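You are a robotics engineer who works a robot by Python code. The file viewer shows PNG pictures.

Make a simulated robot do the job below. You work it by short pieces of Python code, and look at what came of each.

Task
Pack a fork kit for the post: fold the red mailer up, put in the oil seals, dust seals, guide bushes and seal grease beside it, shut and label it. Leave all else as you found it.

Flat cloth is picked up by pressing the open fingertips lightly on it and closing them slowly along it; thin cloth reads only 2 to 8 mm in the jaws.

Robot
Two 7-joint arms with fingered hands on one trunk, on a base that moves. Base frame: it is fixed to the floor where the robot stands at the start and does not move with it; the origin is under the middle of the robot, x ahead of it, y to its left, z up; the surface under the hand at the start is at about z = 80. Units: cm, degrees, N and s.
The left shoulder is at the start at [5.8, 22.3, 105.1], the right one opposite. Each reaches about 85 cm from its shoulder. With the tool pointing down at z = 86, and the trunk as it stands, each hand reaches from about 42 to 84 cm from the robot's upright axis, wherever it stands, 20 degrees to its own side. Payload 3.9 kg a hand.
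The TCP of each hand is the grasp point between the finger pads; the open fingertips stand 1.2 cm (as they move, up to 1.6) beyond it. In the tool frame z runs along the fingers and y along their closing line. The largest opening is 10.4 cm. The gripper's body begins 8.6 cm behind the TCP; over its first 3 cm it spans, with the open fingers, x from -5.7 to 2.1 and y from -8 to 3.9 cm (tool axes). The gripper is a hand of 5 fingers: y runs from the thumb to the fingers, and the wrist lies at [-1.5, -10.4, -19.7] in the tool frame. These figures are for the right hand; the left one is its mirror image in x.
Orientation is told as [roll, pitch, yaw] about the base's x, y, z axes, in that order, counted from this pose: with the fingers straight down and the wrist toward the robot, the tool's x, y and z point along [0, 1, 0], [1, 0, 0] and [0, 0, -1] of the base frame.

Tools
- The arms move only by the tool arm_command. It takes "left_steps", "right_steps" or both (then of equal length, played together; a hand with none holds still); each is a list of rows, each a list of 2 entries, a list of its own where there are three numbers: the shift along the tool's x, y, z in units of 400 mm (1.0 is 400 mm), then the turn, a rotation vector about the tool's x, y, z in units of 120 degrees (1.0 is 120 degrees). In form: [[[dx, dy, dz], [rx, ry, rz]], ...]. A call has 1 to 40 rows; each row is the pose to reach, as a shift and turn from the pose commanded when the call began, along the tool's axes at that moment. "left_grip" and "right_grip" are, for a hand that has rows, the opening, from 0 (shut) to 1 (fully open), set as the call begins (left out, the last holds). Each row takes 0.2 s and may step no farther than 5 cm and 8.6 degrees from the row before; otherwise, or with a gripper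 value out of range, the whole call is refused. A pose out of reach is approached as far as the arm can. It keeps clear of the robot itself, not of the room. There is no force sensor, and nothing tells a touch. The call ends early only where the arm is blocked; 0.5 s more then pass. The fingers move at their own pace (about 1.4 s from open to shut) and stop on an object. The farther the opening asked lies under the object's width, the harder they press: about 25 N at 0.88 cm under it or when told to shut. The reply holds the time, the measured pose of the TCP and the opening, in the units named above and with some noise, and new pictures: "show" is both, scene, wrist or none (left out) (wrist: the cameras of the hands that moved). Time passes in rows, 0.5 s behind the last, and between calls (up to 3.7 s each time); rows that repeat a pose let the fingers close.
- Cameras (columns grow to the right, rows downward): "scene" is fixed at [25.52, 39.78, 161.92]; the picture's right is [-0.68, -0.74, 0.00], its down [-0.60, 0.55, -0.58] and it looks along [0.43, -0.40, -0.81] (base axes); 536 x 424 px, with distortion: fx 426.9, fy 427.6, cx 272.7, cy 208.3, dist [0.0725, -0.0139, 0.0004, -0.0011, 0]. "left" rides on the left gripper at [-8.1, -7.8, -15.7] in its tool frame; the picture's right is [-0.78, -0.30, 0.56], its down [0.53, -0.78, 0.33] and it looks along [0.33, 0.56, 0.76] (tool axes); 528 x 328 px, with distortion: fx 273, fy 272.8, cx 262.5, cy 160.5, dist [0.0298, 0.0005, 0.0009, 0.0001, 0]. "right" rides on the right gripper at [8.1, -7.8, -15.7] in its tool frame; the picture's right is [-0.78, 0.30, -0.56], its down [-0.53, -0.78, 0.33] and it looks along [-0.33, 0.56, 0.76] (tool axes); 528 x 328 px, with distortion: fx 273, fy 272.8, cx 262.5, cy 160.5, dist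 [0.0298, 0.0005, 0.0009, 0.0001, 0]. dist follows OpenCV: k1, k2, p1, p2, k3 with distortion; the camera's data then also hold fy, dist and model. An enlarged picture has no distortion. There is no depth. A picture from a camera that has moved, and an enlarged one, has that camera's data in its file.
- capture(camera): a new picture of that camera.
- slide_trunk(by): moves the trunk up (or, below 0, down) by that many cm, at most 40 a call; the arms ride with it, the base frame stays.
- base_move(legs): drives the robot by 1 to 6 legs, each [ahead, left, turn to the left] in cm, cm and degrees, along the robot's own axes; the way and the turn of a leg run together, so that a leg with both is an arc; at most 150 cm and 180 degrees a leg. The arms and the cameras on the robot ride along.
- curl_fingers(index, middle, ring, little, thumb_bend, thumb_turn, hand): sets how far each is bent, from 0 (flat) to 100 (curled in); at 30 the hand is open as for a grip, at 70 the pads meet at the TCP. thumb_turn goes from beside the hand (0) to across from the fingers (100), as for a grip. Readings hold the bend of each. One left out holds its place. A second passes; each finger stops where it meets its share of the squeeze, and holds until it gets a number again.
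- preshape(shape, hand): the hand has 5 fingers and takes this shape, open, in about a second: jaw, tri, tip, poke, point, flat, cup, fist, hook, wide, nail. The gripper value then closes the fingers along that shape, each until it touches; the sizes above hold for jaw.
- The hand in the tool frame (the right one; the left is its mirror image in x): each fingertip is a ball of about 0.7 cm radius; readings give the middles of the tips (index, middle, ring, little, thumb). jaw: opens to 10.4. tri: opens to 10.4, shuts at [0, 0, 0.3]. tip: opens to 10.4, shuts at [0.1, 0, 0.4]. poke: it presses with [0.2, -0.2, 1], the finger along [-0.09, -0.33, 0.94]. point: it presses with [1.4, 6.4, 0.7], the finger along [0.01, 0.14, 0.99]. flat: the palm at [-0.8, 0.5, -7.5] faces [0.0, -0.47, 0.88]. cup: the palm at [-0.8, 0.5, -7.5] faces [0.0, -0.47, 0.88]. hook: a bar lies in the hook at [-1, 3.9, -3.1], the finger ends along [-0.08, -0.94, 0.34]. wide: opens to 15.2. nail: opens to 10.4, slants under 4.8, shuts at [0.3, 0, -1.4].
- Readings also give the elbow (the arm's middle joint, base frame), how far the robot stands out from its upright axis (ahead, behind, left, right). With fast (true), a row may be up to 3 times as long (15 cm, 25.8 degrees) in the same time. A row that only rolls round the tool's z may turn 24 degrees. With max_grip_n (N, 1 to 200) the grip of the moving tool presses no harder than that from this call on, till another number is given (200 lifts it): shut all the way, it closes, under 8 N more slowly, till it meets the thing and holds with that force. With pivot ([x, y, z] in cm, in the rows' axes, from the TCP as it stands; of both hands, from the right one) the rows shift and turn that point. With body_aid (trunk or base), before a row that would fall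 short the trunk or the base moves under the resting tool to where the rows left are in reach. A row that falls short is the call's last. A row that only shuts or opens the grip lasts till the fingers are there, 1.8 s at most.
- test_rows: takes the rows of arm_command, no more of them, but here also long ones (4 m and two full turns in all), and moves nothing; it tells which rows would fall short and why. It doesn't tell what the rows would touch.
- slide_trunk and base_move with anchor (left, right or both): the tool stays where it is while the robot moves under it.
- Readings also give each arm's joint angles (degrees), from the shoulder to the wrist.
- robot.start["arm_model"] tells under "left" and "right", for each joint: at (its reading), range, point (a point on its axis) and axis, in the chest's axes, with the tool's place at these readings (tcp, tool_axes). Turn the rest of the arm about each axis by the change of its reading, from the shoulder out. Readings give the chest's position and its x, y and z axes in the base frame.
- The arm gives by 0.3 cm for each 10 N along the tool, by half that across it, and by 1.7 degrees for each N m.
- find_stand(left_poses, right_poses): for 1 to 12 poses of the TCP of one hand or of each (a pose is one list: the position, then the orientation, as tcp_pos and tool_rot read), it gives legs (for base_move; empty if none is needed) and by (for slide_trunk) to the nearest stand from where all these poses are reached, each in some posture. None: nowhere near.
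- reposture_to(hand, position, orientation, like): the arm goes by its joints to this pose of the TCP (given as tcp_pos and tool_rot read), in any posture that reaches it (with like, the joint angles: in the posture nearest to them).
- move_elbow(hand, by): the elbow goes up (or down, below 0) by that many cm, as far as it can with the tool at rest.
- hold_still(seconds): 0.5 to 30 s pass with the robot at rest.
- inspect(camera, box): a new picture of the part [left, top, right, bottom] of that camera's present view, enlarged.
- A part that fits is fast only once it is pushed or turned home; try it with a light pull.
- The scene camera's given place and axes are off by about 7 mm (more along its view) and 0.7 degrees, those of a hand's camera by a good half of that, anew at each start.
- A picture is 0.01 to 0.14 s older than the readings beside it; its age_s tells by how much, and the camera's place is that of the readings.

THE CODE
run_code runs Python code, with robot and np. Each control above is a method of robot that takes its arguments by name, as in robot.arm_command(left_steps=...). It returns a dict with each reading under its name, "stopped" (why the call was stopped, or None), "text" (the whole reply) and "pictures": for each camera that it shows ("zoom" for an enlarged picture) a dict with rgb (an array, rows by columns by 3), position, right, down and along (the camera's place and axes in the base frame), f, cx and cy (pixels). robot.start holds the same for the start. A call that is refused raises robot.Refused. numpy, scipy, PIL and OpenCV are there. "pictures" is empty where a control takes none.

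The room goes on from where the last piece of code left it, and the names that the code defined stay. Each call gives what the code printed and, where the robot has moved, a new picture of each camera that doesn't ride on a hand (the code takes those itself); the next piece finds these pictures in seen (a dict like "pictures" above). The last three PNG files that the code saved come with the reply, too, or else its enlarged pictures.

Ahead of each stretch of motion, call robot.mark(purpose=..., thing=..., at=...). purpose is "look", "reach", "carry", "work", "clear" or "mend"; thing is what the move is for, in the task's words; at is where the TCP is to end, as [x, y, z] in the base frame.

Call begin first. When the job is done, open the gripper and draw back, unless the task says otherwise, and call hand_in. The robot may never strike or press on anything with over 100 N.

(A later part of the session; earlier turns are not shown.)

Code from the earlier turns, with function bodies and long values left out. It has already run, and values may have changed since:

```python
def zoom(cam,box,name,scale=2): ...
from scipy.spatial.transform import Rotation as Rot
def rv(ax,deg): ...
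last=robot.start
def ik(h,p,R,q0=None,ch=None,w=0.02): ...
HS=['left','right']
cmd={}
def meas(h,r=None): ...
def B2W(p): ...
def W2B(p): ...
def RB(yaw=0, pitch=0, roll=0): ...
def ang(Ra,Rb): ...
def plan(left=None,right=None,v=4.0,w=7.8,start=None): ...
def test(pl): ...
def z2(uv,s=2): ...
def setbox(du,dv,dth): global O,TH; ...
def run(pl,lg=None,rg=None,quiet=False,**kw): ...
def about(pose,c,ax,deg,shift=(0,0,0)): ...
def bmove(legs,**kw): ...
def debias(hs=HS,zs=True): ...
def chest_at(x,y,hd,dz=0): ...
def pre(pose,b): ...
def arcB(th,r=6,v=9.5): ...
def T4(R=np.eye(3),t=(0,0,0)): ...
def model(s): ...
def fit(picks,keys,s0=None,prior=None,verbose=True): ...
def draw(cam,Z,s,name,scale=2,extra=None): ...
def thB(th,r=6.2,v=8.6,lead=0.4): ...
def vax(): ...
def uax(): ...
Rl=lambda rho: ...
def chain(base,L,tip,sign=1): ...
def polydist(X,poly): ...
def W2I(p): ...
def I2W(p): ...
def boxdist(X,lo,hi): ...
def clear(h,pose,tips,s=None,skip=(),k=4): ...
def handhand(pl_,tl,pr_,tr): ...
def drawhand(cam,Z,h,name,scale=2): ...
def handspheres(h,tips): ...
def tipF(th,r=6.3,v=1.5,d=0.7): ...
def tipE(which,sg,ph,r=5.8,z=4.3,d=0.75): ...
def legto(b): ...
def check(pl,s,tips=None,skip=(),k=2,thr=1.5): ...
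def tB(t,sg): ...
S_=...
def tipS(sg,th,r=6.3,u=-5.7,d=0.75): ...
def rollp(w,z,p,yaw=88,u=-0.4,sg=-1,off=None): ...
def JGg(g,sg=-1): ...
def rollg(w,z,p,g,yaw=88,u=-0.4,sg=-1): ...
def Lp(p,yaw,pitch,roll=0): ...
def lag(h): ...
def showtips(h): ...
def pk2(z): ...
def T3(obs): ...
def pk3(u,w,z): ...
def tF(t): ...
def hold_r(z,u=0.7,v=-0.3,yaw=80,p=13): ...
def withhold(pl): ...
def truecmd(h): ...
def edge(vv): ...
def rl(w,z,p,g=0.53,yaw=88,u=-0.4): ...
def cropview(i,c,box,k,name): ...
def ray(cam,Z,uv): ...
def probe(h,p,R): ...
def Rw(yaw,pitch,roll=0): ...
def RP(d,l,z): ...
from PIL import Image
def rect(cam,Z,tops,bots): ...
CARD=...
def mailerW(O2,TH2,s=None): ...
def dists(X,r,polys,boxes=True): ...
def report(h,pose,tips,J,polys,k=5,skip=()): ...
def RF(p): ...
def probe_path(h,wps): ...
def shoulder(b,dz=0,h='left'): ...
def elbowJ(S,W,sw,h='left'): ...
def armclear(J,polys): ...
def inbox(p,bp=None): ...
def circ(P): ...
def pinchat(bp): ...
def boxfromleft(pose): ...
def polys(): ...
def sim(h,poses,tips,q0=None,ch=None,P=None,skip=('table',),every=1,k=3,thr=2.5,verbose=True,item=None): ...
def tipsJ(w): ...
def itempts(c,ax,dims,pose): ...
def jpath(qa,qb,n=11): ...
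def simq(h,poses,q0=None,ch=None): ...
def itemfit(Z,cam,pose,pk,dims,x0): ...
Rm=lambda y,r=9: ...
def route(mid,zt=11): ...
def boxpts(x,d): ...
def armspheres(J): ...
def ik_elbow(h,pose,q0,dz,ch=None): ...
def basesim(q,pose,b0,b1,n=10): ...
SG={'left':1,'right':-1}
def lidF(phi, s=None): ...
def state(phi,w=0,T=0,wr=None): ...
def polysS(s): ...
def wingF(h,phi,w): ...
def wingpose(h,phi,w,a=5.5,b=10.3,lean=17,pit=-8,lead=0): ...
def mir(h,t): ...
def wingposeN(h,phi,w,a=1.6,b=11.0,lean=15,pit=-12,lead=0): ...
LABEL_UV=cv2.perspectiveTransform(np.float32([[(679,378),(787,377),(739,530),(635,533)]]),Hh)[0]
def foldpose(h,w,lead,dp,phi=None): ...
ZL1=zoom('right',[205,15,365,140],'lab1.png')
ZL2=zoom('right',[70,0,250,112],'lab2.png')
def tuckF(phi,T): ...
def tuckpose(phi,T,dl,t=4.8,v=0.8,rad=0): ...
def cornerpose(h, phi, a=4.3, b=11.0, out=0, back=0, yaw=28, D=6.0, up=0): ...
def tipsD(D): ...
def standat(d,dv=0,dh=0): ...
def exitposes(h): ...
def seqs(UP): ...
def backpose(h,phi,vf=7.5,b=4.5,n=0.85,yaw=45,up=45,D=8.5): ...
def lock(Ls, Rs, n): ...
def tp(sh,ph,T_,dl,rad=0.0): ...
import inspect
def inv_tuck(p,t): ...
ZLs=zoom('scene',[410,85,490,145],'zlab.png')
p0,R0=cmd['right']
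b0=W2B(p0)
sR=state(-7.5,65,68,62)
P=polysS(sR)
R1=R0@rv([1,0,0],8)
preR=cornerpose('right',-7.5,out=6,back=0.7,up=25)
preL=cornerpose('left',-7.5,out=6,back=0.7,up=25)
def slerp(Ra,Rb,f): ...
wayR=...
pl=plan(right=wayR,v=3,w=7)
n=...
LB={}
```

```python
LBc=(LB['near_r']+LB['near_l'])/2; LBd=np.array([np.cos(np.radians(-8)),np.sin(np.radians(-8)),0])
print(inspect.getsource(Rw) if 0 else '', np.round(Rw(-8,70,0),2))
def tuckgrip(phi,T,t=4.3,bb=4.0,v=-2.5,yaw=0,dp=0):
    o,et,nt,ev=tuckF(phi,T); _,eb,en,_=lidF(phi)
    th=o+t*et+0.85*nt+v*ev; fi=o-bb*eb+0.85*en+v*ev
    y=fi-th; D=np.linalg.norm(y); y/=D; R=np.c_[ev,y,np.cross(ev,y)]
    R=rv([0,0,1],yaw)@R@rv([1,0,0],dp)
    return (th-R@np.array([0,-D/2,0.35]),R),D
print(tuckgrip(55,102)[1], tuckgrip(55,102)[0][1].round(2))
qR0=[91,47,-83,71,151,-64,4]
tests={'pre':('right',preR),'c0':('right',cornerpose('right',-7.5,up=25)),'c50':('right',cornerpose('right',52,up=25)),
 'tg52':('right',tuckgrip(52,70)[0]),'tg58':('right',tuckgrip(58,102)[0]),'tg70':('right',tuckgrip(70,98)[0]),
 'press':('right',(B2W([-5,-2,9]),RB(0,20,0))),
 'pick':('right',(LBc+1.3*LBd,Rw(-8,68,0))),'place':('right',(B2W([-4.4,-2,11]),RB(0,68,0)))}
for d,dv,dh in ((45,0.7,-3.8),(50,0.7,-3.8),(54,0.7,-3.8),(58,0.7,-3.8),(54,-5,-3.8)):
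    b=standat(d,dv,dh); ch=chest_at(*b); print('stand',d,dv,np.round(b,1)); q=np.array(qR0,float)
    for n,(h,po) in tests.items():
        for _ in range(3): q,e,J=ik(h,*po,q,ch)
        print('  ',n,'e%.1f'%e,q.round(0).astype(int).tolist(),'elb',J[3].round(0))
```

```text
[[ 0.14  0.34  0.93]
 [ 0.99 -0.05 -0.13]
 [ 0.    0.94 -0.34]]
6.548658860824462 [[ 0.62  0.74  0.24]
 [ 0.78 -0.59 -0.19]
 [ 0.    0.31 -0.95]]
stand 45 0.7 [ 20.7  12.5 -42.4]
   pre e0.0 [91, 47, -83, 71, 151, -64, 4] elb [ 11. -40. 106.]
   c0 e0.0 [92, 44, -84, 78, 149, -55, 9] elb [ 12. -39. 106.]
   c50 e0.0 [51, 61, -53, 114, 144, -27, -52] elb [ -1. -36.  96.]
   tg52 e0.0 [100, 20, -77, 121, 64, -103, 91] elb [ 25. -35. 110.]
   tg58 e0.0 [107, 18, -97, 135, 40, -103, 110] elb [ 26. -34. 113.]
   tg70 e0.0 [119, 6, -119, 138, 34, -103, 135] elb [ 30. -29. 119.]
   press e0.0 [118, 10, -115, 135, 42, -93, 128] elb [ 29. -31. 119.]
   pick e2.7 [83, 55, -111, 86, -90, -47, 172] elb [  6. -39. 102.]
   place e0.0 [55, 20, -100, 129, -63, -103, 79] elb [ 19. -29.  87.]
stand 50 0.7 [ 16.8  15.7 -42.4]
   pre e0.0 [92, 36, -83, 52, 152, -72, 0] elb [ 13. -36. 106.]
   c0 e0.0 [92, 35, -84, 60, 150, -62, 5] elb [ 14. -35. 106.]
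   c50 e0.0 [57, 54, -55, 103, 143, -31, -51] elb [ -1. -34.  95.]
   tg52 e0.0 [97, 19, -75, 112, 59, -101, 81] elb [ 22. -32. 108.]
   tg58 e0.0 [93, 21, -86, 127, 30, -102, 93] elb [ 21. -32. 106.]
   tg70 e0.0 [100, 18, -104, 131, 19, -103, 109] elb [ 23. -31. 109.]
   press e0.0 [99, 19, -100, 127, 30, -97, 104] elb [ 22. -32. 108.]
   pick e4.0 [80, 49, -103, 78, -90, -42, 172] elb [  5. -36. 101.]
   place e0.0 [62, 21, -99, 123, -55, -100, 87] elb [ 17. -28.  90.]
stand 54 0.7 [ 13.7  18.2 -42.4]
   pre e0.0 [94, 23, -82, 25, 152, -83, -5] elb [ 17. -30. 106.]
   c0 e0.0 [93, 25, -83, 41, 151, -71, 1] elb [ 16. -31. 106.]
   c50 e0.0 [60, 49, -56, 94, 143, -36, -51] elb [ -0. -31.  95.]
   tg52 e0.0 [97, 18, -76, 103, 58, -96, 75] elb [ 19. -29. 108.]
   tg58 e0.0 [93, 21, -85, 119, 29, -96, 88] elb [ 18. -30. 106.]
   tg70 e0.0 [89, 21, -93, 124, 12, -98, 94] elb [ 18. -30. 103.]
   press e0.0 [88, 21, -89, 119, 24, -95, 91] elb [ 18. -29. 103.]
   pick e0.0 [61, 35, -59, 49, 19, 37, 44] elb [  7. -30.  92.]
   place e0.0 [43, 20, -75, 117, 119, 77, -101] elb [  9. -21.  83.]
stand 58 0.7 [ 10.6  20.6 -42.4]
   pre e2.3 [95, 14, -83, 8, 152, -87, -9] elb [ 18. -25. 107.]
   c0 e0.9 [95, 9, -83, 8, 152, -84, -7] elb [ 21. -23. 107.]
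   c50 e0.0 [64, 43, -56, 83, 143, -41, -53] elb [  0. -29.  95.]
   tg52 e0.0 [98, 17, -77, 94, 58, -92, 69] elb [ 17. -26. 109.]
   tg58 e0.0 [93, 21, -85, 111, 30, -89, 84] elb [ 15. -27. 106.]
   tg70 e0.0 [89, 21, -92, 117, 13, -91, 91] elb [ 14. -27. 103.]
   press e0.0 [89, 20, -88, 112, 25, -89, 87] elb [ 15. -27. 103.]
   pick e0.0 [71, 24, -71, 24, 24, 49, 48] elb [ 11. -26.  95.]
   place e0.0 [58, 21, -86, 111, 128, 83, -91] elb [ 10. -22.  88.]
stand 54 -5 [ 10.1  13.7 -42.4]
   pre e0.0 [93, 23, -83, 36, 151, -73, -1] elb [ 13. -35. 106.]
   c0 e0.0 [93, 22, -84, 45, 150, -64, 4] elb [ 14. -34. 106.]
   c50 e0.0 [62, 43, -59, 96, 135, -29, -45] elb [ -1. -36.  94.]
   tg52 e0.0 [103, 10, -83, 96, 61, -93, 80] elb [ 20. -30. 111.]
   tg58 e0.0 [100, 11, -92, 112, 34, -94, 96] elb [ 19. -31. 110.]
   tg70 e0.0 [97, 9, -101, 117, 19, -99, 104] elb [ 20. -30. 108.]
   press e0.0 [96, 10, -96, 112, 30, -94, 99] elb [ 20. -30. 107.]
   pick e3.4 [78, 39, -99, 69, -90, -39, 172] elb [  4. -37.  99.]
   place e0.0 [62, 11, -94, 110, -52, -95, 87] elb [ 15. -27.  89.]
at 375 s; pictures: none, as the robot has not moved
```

```python
Rz=lambda a: rv([0,0,1],a)
R1=R0@rv([1,0,0],6)
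Rm=Rz(32)@R0@rv([1,0,0],10)
wayR=[(B2W(b0+[0,-0.2,1.4]),Rz(2)@slerp(R0,R1,.5)),(B2W(b0+[-0.2,-2,2.9]),Rz(12)@R1),(B2W([3.2,-13,25.6]),Rm),(B2W([4.5,-18.5,24.3]),slerp(Rm,preR[1],0.4)),(B2W(W2B(preR[0])+[-0.8,-2,1.5]),slerp(Rm,preR[1],0.8)),preR]
pl=plan(right=wayR,v=2.5,w=7.5)
n=len(pl['right']); print(n,test(pl)['text'][:160])
q=sim('right',pl['right'],lambda i: mir('right',tipsJ(min(4.6,1.5*(i+1)))),P=P)
# left
pL,RL=cmd['left']; bL=W2B(pL); print(bL, ang(RL,preL[1]))
wayL=[(B2W(bL+[-0.5,0.3,3.5]),RL),(B2W([-7.0,15.5,12.5]),slerp(RL,preL[1],0.15)),(B2W([-3,20.5,17]),slerp(RL,preL[1],0.55)),(B2W(W2B(preL[0])+[-3,2.5,0]),slerp(RL,preL[1],0.88)),preL]
pl2=plan(left=wayL,v=3,w=7.5)
print(len(pl2['left']),test(pl2)['text'][:160])
q=sim('left',pl2['left'],lambda i: mir('left',tipsJ(min(4.6,1.5*(i+1)))),P=P)
```

```text
every row is in reach
right fingertips at the last pose, as now bent (base frame): [[52.3, -33.9, 99.6], [51.9, -34.7, 97.8], [51.5, -35.5, 96.7], [51.4, -37.2, 95.7], [50.9, -34.0, 99.1]]
19 every row is in reach
right fingertips at the last pose, as now bent (base frame): [[52.3, -33.9, 99.6], [51.9, -34.7, 97.8], [51.5, -35.5, 96.7], [51.4, -37.2,
0 [ 54.5 -23.3 103.4] e0.0 [88, 28, -109, 127, -51, -103, 98] elb [ 21. -37. 103.] {'m_T:middle3': -0.9}
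1 [ 53.8 -24.  104.7] e0.0 [92, 34, -109, 132, -48, -95, 102] elb [ 18. -38. 105.] {'m_T:index3': 0.2}
2 [ 52.6 -25.2 105.2] e0.0 [96, 44, -111, 135, -48, -83, 111] elb [ 13. -39. 106.] {'m_T:index3': 1.3}
3 [ 51.2 -26.6 105.5] e0.0 [99, 54, -113, 135, -52, -68, 121] elb [  7. -40. 108.] {'m_T:index3': 1.6, 'm_wr:thumb3': 2.4}
4 [ 50.  -28.1 105.6] e0.0 [102, 62, -114, 132, -60, -54, 135] elb [  2. -39. 108.] {'m_wr:thumb3': 1.4, 'm_T:index3': 2.2}
5 [ 49.3 -29.2 105.5] e0.0 [105, 67, -113, 132, -58, -43, 142] elb [ -0. -38. 109.] {'m_wr:thumb3': 1.1}
6 [ 48.6 -30.4 105.4] e0.0 [107, 71, -112, 130, -56, -33, 149] elb [ -2. -38. 109.] {'m_wr:thumb3': 1.4}
7 [ 48.1 -31.4 105.1] e0.0 [109, 73, -110, 128, -55, -23, 157] elb [ -4. -37. 110.] {'m_wr:thumb3': 2.1}
8 [ 47.7 -32.4 104.8] e0.0 [99, 75, -96, 124, -52, -10, 160] elb [ -5. -37. 108.] {}
12 [ 48.4 -34.9 102.5] e0.0 [104, 68, -97, 104, -26, 24, 160] elb [ -1. -38. 109.] {}
16 [ 50.9 -35.1  99.6] e0.0 [116, 48, -123, 78, 2, 53, 160] elb [  9. -39. 114.] {}
18 [ 51.7 -34.4  99. ] e0.0 [118, 41, -132, 71, 12, 61, 160] elb [ 13. -39. 116.] {}
[-3.82 11.6   5.2 ] 109.03419099876332
every row is in reach
left fingertips at the last pose, as now bent (base frame): [[72.1, -9.1, 99.4], [72.8, -8.7, 97.8], [73.6, -8.2, 96.4], [75.0, -7.4, 95.5], [71.8, -7.2, 99.1]]
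16 every row is in reach
left fingertips at the last pose, as now bent (base frame): [[72.1, -9.1, 99.4], [72.8, -8.7, 97.8], [73.6, -8.2, 96.4], [75.0, -7.4, 95.5
0 [59.6 -4.5 86.8] e0.0 [79, 64, -74, 132, 78, -53, -26] elb [ 70.  37. 103.] {'m_sl:thumb3': 0.2, 'm_il:index3': 0.3, 'm_eFl:thumb3': 0.5}
1 [59.5 -3.8 89.2] e0.0 [82, 65, -72, 132, 83, -55, -25] elb [ 69.  37. 104.] {'m_il:index3': 0.6, 'm_eFl:index3': 1.1, 'm_sl:index3': 1.3}
2 [59.6 -1.1 91.3] e0.0 [83, 71, -69, 133, 95, -56, -25] elb [ 68.  40. 106.] {'m_il:index3': 1.7, 'm_sl:index3': 1.9, 'm_eFl:index3': 2.2}
4 [60.3  1.  93.9] e0.0 [84, 75, -66, 127, 110, -58, -23] elb [ 67.  42. 106.] {}
8 [65.8  1.9 97. ] e0.0 [82, 75, -66, 108, 130, -65, -18] elb [ 67.  42. 106.] {}
12 [71.4 -3.6 99. ] e0.0 [83, 65, -68, 87, 140, -67, -1] elb [ 70.  37. 105.] {}
15 [72.6 -8.3 99. ] e0.0 [82, 59, -70, 81, 144, -62, 10] elb [ 70.  34. 104.] {}
at 375 s; pictures: scene
```

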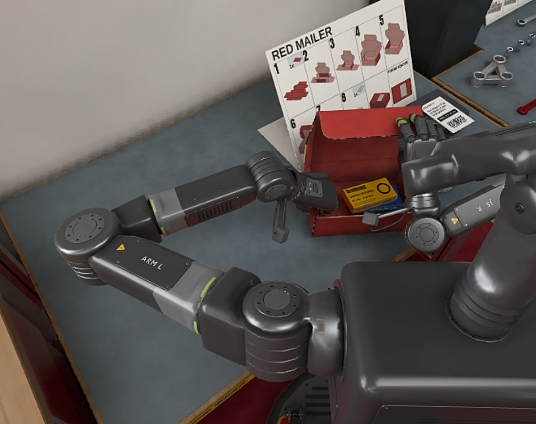

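```python
chain={'right':pl['right']+[cornerpose('right',-7.5,up=25)]+[cornerpose('right',ph,up=25) for ph in (5,20,35,52)]}
t=test(chain); print(t['text'][:200])
q=None
for q,e,J in simq('right',chain['right'])[-6:]: print(q.round(0),round(e,1),J[3].round(0))
Lrows=[cmd['left']]*1+plan(left=wayL,v=2.6,w=6.9)['left']; print(len(Lrows))
```

```text
every row is in reach
right fingertips at the last pose, as now bent (base frame): [[47.5, -22.5, 94.0], [48.3, -24.1, 93.2], [48.6, -25.5, 92.9], [48.8, -27.4, 93.2], [46.9, -23.1, 92.9]]
every row is in reach
right fingertips at the last pose, as now bent (base frame): [[47.5, -22.5, 94.0], [48.3, -24.1, 93.2], [48.6, -25.5, 92.9], [48.8, -27.4, 93.2], [46.9, -23.1, 92.9]]
[ 118.   41. -132.   71.   12.   61.  160.] 0.0 [ 13. -39. 116.]
[ 119.   37. -132.   78.   15.   51.  160.] 0.0 [ 15. -38. 117.]
[ 120.   45. -128.   89.   12.   42.  148.] 0.0 [ 11. -39. 116.]
[ 115.   53. -122.  101.   10.   32.  133.] 0.0 [  7. -39. 113.]
[ 105.   60. -112.  109.    9.   25.  113.] 0.0 [  3. -39. 110.]
[ 87.  65. -97. 114.  14.  23.  86.] 0.0 [  0. -39. 105.]
19
at 375 s; pictures: scene
```

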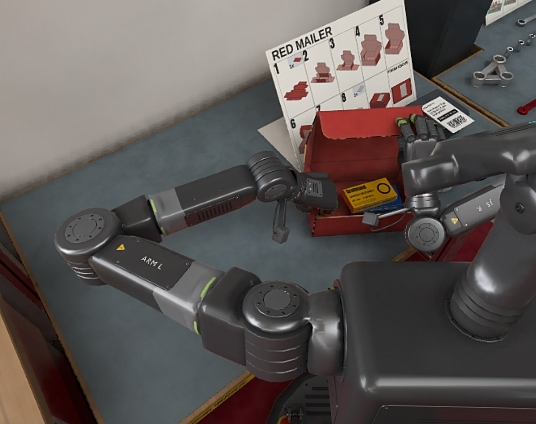

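```python
plb={'right':pl['right'],'left':Lrows}
print(test(plb)['text'][:60])
robot.mark(purpose='reach',thing='red mailer: the lid and its side wings',at=[float(x) for x in preR[0]])
r=run(plb,lg=0.43,rg=0.43)
Zs=zoom('scene',[255,60,465,280],'zs.png')
ZL=zoom('left',[0,0,528,328],'zl.png')
ZR=zoom('right',[0,0,528,328],'zr.png')
```

```text
every row is in reach
left fingertips at the last pose, as now bent (base frame): [[72.1, -9.1, 99.4], [72.8, -8.7, 97.8], [73.6, -8.2, 96.4], [75.0, -7.4, 95.5], [71.8, -7.2, 99.1]]
right fingertips at the last pose, as now bent (base frame): [[52.3, -33.9, 99.6], [51.9, -34.7, 97.8], [51.5, -35.5, 96.7], [51.4, -37.2, 95.7], [50.9, -34.0, 99.1]]
every row is in reach
left fingertips at the last pose, as n
right [ 51.59 -34.36  99.31] [ 68.4   7.  -10.4] err [-0.15  0.09  0.32] open 4.45 q [ 106.   47. -109.   72.   -9.   60.  173.]
left [72.42 -8.16 98.89] [-69.    6.8 -66.8] err [-0.17  0.13 -0.1 ] open 4.49 q [ 81.  60. -70.  82. 144. -61.  10.]
at 379 s; pictures: scene, zs.png, zl.png, zr.png
```

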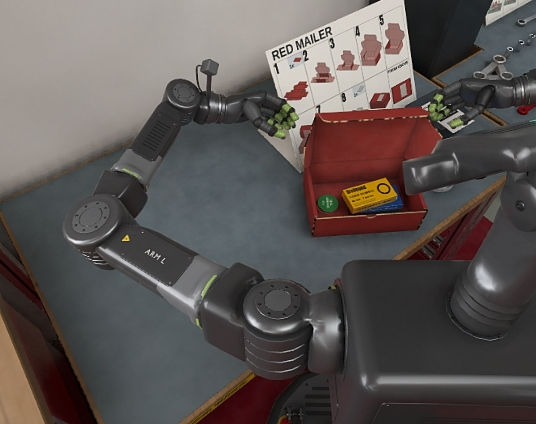

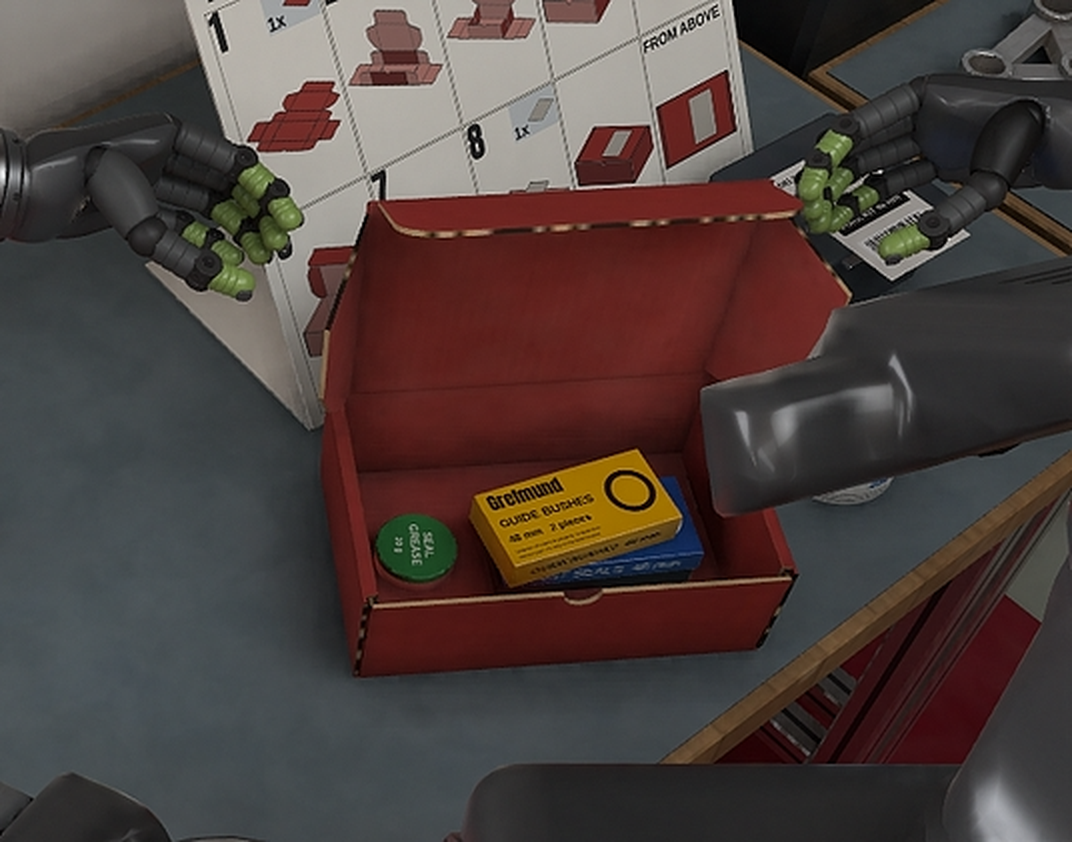

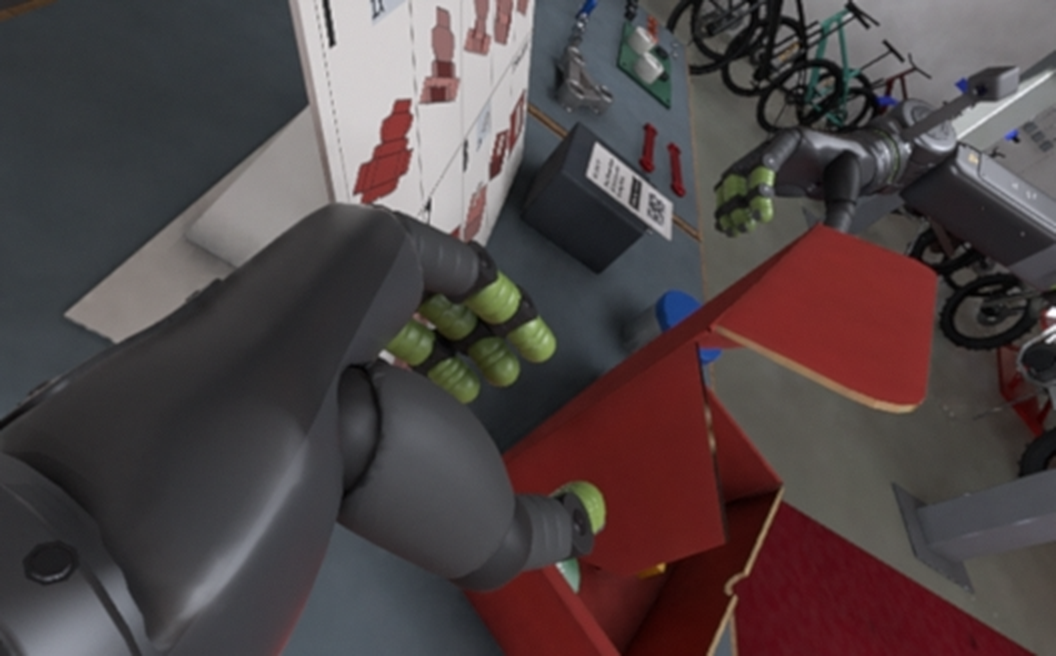

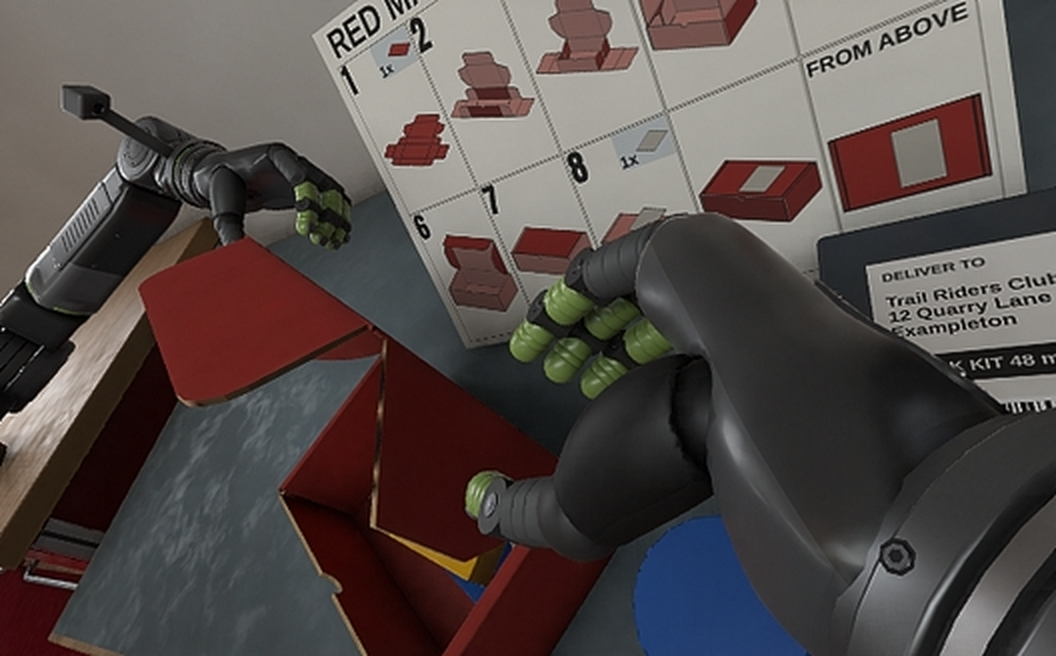

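```python
s0=state(-1,65,68,62)
PK=[('scene',Zs,{('F',1):(356,677),('F',2):(372,604),('F',3):(794,576),('F',0):(759,648),('notch',1):(584,602),('L',2):(371,202),('L',3):(770,179),('wl',6):(326,332),('wl',5):(323,398),('wr',6):(850,298),('T',4):(425,236),('L',0):(706,373)}),
    ('left',ZL,{('L',2):(709,328),('L',3):(822,225),('wl',6):(716,452),('wl',5):(724,543),('F',3):(783,487),('notch',1):(731,590)}),
    ('right',ZR,{('L',3):(374,325),('L',2):(250,237),('wr',6):(375,460),('wr',5):(373,527),('F',2):(280,492),('notch',1):(335,585)})]
s=fit(PK,['du','dv','dz','yaw','L','B','wl','wr','T','F'],s0,prior={'B':0.1,'F':0.1})
draw('scene',Zs,s,'zs.png'); draw('left',ZL,s,'zl.png'); draw('right',ZR,s,'zr.png')
M=model(s); print([W2B(x).round(2).tolist() for x in M['L']])
```

```text
{'du': -0.51, 'dv': 0.16, 'dz': 0.46, 'yaw': 0.84, 'L': -12.65, 'B': 94.91, 'wl': 74.41, 'wr': 74.55, 'T': 75.89, 'F': 91.85} rms 0.851 max 2.86
[[6.67, -10.74, 8.28], [6.35, 11.26, 8.28], [8.35, 11.29, 22.99], [8.67, -10.71, 22.99]]
at 379 s; pictures: zs.png, zl.png, zr.png
```

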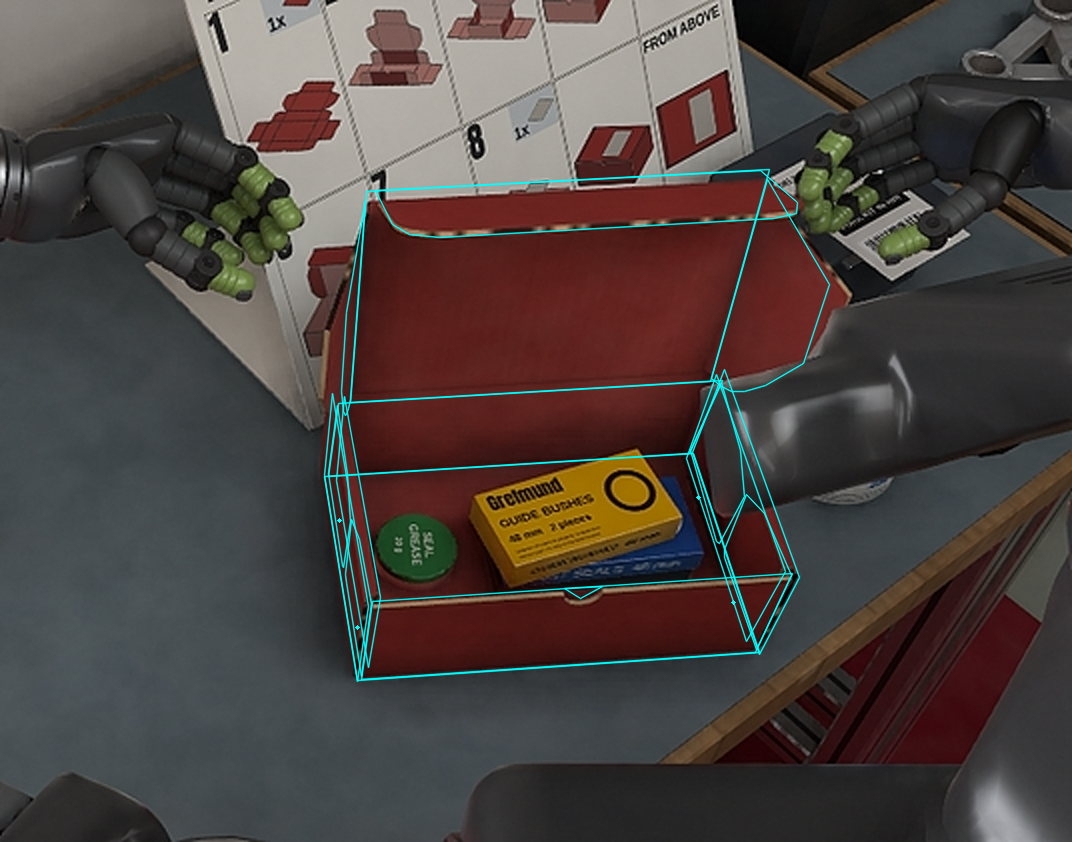

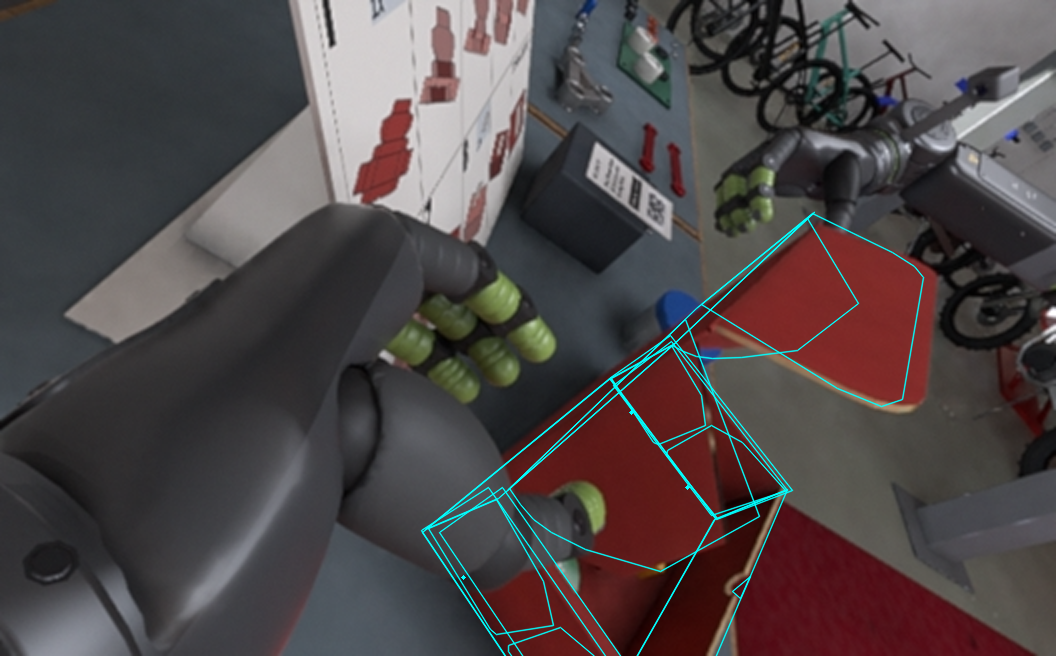

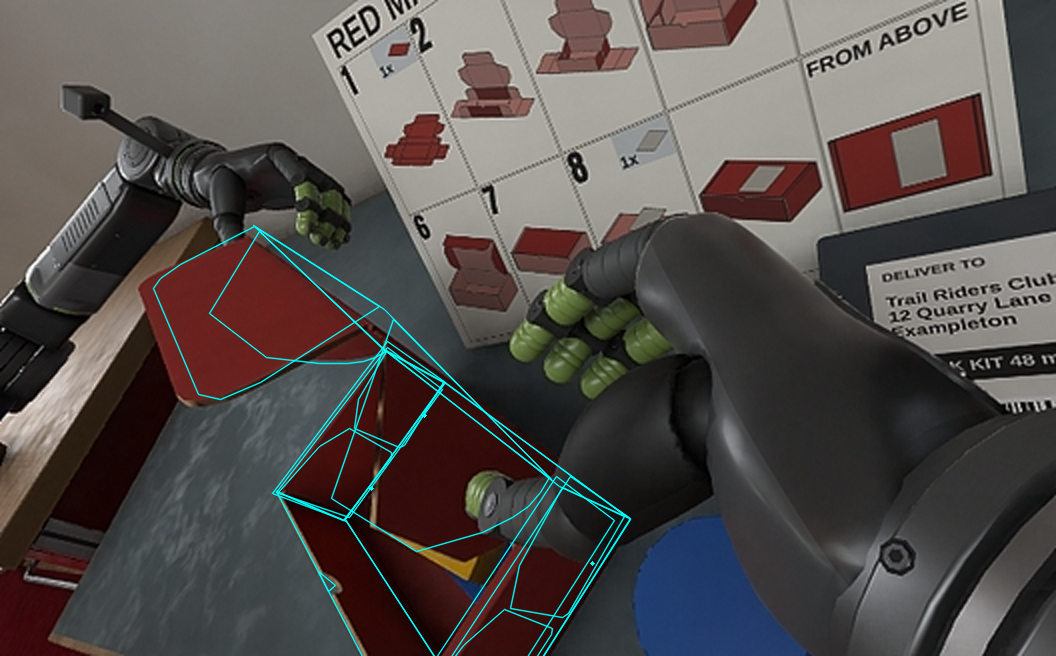

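```python
PK=[PK[0],
    ('left',ZL,{('L',2):(709,328),('L',3):(822,225),('wl',6):(724,543),('F',3):(783,487),('notch',1):(731,590)}),
    ('right',ZR,{('L',3):(374,325),('L',2):(250,237),('wr',6):(373,527),('wr',5):(467,561),('F',2):(280,492),('notch',1):(335,585)})]
s=fit(PK,['du','dv','dz','yaw','L','B','wl','wr','T','F'],s0,prior={'B':0.1,'F':0.1})
draw('scene',Zs,s,'zs.png'); draw('left',ZL,s,'zl.png'); draw('right',ZR,s,'zr.png')
M=model(s); print([W2B(x).round(2).tolist() for x in M['L']])
```

```text
{'du': -0.14, 'dv': 0.13, 'dz': 0.15, 'yaw': 0.86, 'L': 1.7, 'B': 88.5, 'wl': 65.72, 'wr': 59.91, 'T': 62.17, 'F': 89.1} rms 0.181 max 0.88
[[7.91, -10.75, 7.98], [7.58, 11.25, 7.98], [7.52, 11.25, 22.83], [7.85, -10.75, 22.83]]
at 379 s; pictures: zs.png, zl.png, zr.png
```

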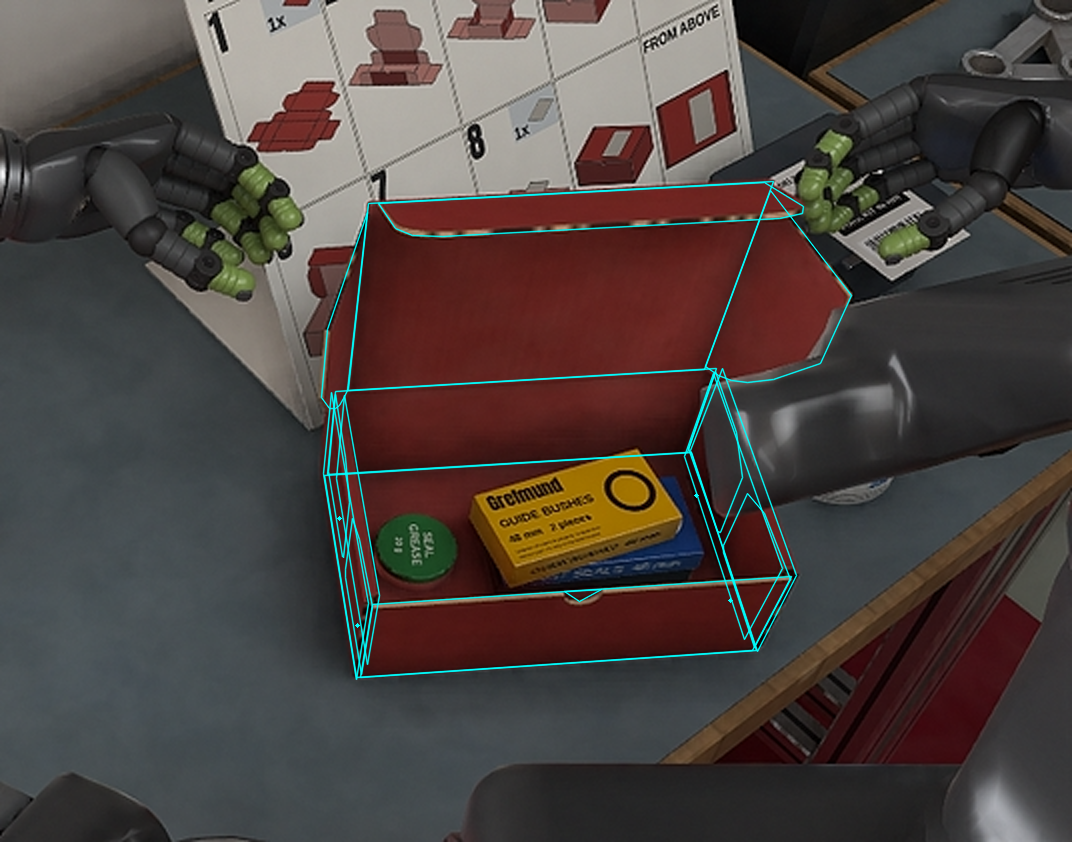

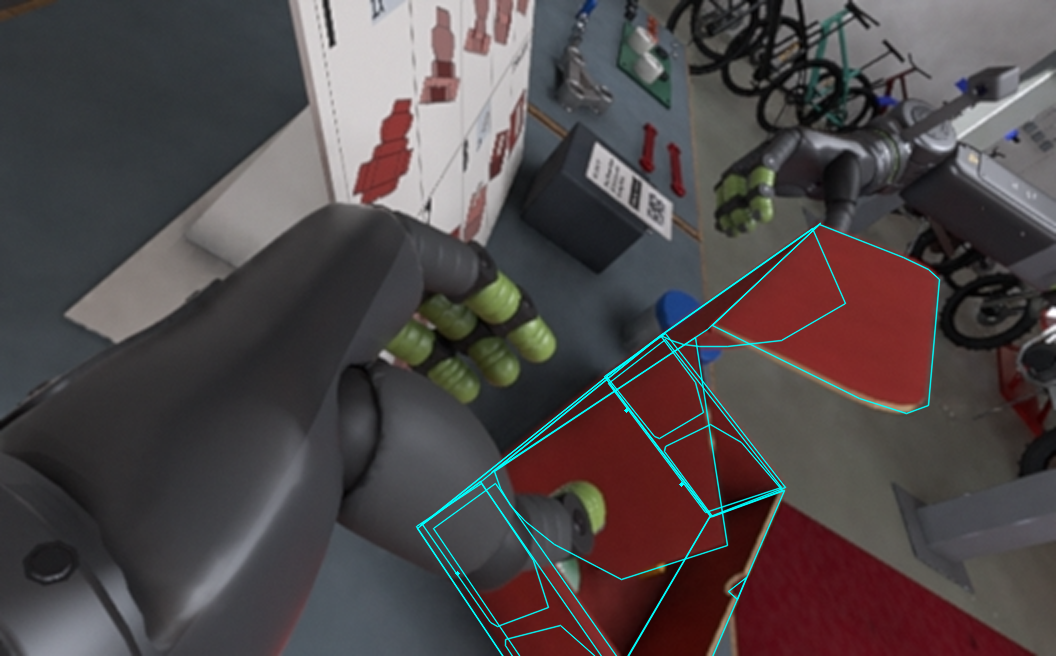

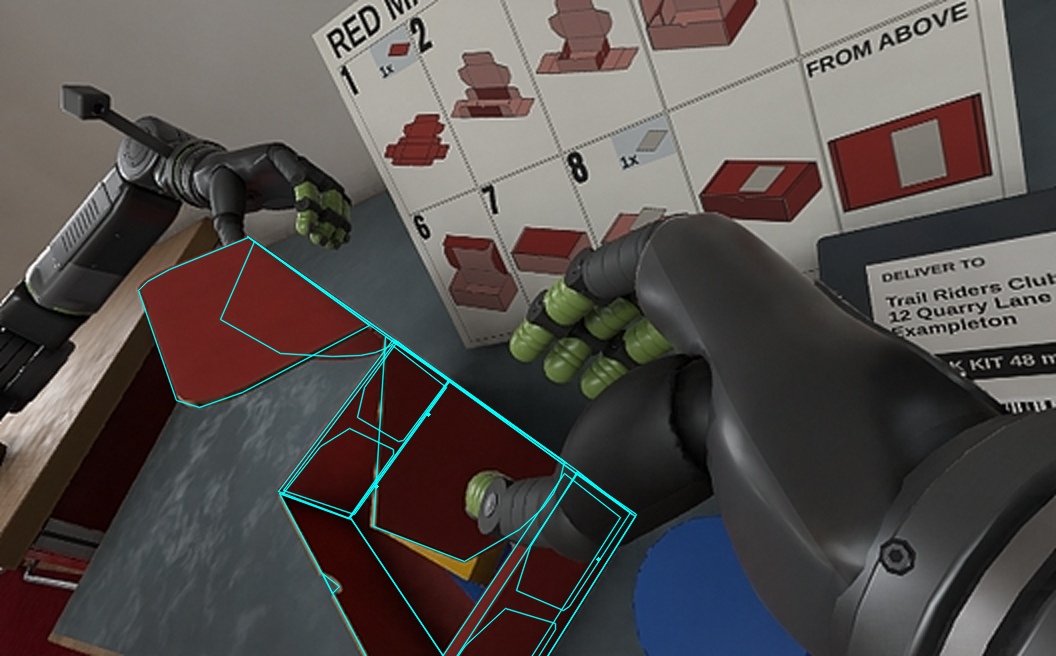

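```python
setbox(-0.14,0.13,0.86); S_['B']=88.5; S_['F']=89.0
debias()
def lidtips(h,pose,phi,tt=None):
    tt=np.array(last[h+'_fingertips']) if tt is None else tt
    o,eb,en,ev=lidF(phi); X=tt@pose[1].T+pose[0]-o
    return np.c_[X@eb,X@en,X@ev].round(2).tolist()
def cp(h,phi,out=0,back=0,b=11.1,a=4.3,up=25,yaw=28):
    p,R=cornerpose(h,phi,a=a,b=b,out=out,back=back,up=up,yaw=yaw)
    o,eb,en,ev=lidF(phi); th=o+b*eb+(back-a)*en+SG[h]*(11.85+out)*ev
    return (th-R@np.array(last[h+'_fingertips'])[4],R)
for h in HS:
    print(h,np.array(last[h+'_fingertips']).round(2).tolist()); print(lidtips(h,cp(h,0),0)); print(' now',lidtips(h,meas(h),0))
way={h:[cp(h,0,out=2.6,back=0.7),cp(h,0,out=1.2,back=0.3),cp(h,2,out=0.2,back=-0.05),cp(h,8,out=-0.15,back=-0.1)] for h in HS}
pl=plan(left=way['left'],right=way['right'],v=1.2,w=4)
print(len(pl['left']),test(pl)['text'][:60])
for h in HS: sim(h,pl[h],np.array(last[h+'_fingertips']),P=dict(CARD),thr=5)
```

```text
box [ 55.46 -15.86  80.  ] -37.692413402523215
debias left [-0.19  0.11 -0.13]
debias right [-0.1   0.1   0.32]
left [[-0.59, 2.98, 0.46], [1.1, 2.86, 0.42], [2.71, 3.02, -0.06], [4.28, 3.25, -1.19], [-0.03, -3.03, 0.19]]
[[11.49, 0.78, 8.6], [9.98, 1.03, 9.32], [8.72, 1.69, 10.23], [7.78, 2.69, 11.61], [11.1, -4.3, 11.85]]
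 now [[11.08, 3.15, 14.44], [9.54, 3.19, 15.15], [8.2, 3.69, 16.05], [7.12, 4.57, 17.41], [11.37, -1.89, 17.77]]
right [[0.55, 2.82, 0.39], [-1.03, 3.0, 0.36], [-2.86, 2.98, 0.04], [-4.21, 3.17, -1.23], [-0.05, -3.08, 0.31]]
[[11.61, 0.76, -8.79], [10.19, 1.24, -9.32], [8.67, 1.72, -10.27], [7.98, 2.7, -11.7], [11.1, -4.3, -11.85]]
 now [[11.49, 2.64, -15.2], [10.02, 2.92, -15.74], [8.46, 3.18, -16.7], [7.65, 4.03, -18.15], [11.69, -2.49, -18.17]]
every row is in reach
left fingertips at the last pose, as now bent (base frame): [[66.3, -13.5, 99.5], [67.0, -13.2, 98.0], [68.2, -13.0, 96.8], [70.0, -12.5, 96.0], [64.2, -8.0, 98.3]]
right fingertips at the last pose, as now bent (base frame): [[55.8, -27.0, 99.3], [55.9, -27.8, 97.8], [55.9, -29.0, 96.5], [55.9, -30.8, 95.9], [49.9, -26.4, 98.1]]
8 every row is in reach
left fingertips at the last pose, as n
Traceback (most recent call last):
  File "code191", line 5, in sim
    c=report(h,po,tp,J,P,k,skip); c={a:b for a,b in c.items() if b<thr}
  File "code178", line 26, in report
    C,r,nm=handspheres(h,tips); X=C@pose[1].T+pose[0]
           ~~~~~~~~~~~^^^^^^^^
  File "code62", line 4, in handspheres
    C,r,nm=_hs(h,tips); m=1 if h=='right' else -1
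           ~~~^^^^^^^^
  File "code61", line 16, in handspheres
    c=chain(MCP[i],LEN[i],tips[i]); cap_(c[0],c[1],1.1,0.95,4,nm+'1'); cap_(c[1],c[2],0.95,0.85,3,nm+'2'); cap_(c[2],c[3],0.85,0.72,3,nm+'3')
TypeError: 'dict' object is not callable
at 379 s; pictures: scene
```

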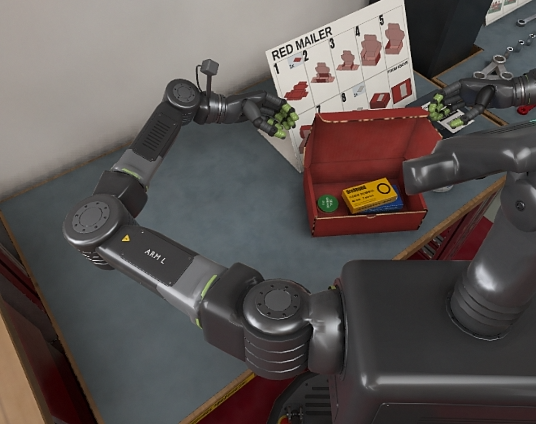

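```python
import linecache
src=''.join(linecache.getlines('code61'))
i0=src.index('def chain('); i1=src.index('def handspheres(')
exec(src[i0:i1],globals())
TT={'left':np.array([[-0.6,2.95,0.42],[1.1,2.95,0.4],[2.75,3.02,0],[4.25,3.2,-1.22],[0,-3.05,0.27]])}; TT['right']=TT['left']*[-1,1,1]
def cp(h,phi,out=0,back=0,b=11.1,a=4.3,up=25,yaw=28):
    p,R=cornerpose(h,phi,a=a,b=b,out=out,back=back,up=up,yaw=yaw)
    o,eb,en,ev=lidF(phi); th=o+b*eb+(back-a)*en+SG[h]*(11.85+out)*ev
    return (th-R@TT[h][4],R)
print(lidtips('left',cp('left',0),0,TT['left']))
way={h:[cp(h,0,out=2.8,back=0.9),cp(h,0,out=1.3,back=0.4),cp(h,2,out=0.25,back=0.05),cp(h,8,out=-0.15,back=0)] for h in HS}
pl=plan(left=way['left'],right=way['right'],v=1.0,w=3)
print(len(pl['left']),test(pl)['text'][:22])
for h in HS: sim(h,pl[h],TT[h],P=dict(CARD),thr=5)
```

```text
[[11.58, 0.81, 8.69], [10.05, 1.16, 9.34], [8.72, 1.72, 10.24], [7.88, 2.7, 11.69], [11.1, -4.3, 11.85]]
every row is in reach
left fingertips at the last pose, as now bent (base frame): [[66.4, -13.5, 99.6], [67.2, -13.3, 98.1], [68.3, -13.0, 96.9], [70.1, -12.6, 96.1], [64.3, -8.0, 98.3]]
right fingertips at the last pose, as now bent (base frame): [[55.8, -27.0, 99.2], [56.0, -27.9, 97.8], [56.0, -29.1, 96.5], [55.9, -30.8, 95.9], [50.0, -26.4, 98.0]]
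9 every row is in reach

0 [71.9 -8.4 98.9] e0.0 [81, 60, -70, 83, 144, -60, 10] elb [ 70.  34. 104.] {'board:ring1': 3.1}
1 [71.1 -8.8 99. ] e0.0 [81, 61, -69, 86, 143, -57, 10] elb [ 70.  35. 104.] {'board:ring1': 3.6}
2 [70.1 -9.3 99. ] e0.0 [80, 61, -69, 89, 142, -54, 9] elb [ 70.  35. 104.] {'board:little1': 4.0}
3 [69.1 -9.9 99.1] e0.0 [80, 61, -69, 92, 141, -51, 9] elb [ 70.  35. 103.] {'board:little1': 4.4}
4 [ 68.2 -10.5  99.1] e0.0 [80, 61, -70, 93, 140, -49, 10] elb [ 70.  35. 103.] {'board:little1': 4.8}
8 [ 65.7 -10.5  98.7] e0.0 [78, 64, -69, 101, 138, -41, 6] elb [ 70.  36. 103.] {}
0 [ 51.9 -33.9  99.3] e0.0 [117, 42, -129, 73, 9, 59, 161] elb [ 12. -39. 115.] {}
4 [ 53.5 -29.7  99.1] e0.0 [118, 43, -127, 82, 9, 48, 155] elb [ 12. -39. 116.] {}
8 [ 52.9 -27.1  98.7] e0.0 [117, 47, -124, 91, 8, 40, 148] elb [ 10. -39. 115.] {}
at 379 s; pictures: scene
```

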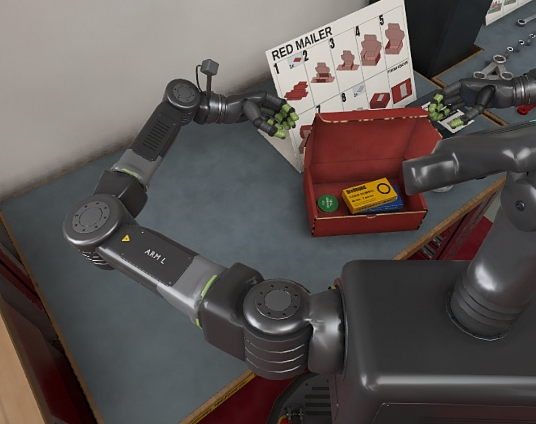

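```python
robot.mark(purpose='work',thing='red mailer: fold the wings in and shut the lid',at=[float(x) for x in pl['right'][-1][0]])
r=run(pl)
def look(s=None):
    global Zs,ZL,ZR
    Zs=zoom('scene',[255,60,465,280],'zs.png'); ZL=zoom('left',[0,0,528,328],'zl.png'); ZR=zoom('right',[0,0,528,328],'zr.png')
    if s is not None: draw('scene',Zs,s,'zs.png'); draw('left',ZL,s,'zl.png'); draw('right',ZR,s,'zr.png')
s=state(8,92,62); s['dz']=0.14
look(s)
for h in HS: print(h,lidtips(h,meas(h),8))
```

```text
left [ 65.92 -10.59  98.95] [-61.3  -7.1 -65.9] err [ 0.22 -0.07  0.22] open 4.59 q [ 76.  63. -68. 102. 137. -41.   7.]
right [ 53.04 -27.19  98.59] [61.  -6.9 -9.1] err [ 0.16 -0.07 -0.14] open 4.5 q [ 107.   50. -109.   91.   -8.   40.  159.]
left [[11.74, 1.07, 8.58], [10.22, 1.32, 9.3], [8.97, 1.98, 10.21], [8.02, 2.98, 11.59], [11.35, -4.17, 11.74]]
right [[11.37, 0.86, -8.59], [9.95, 1.35, -9.12], [8.43, 1.84, -10.07], [7.75, 2.82, -11.5], [10.94, -4.18, -11.61]]
at 382 s; pictures: scene, zs.png, zl.png, zr.png
```

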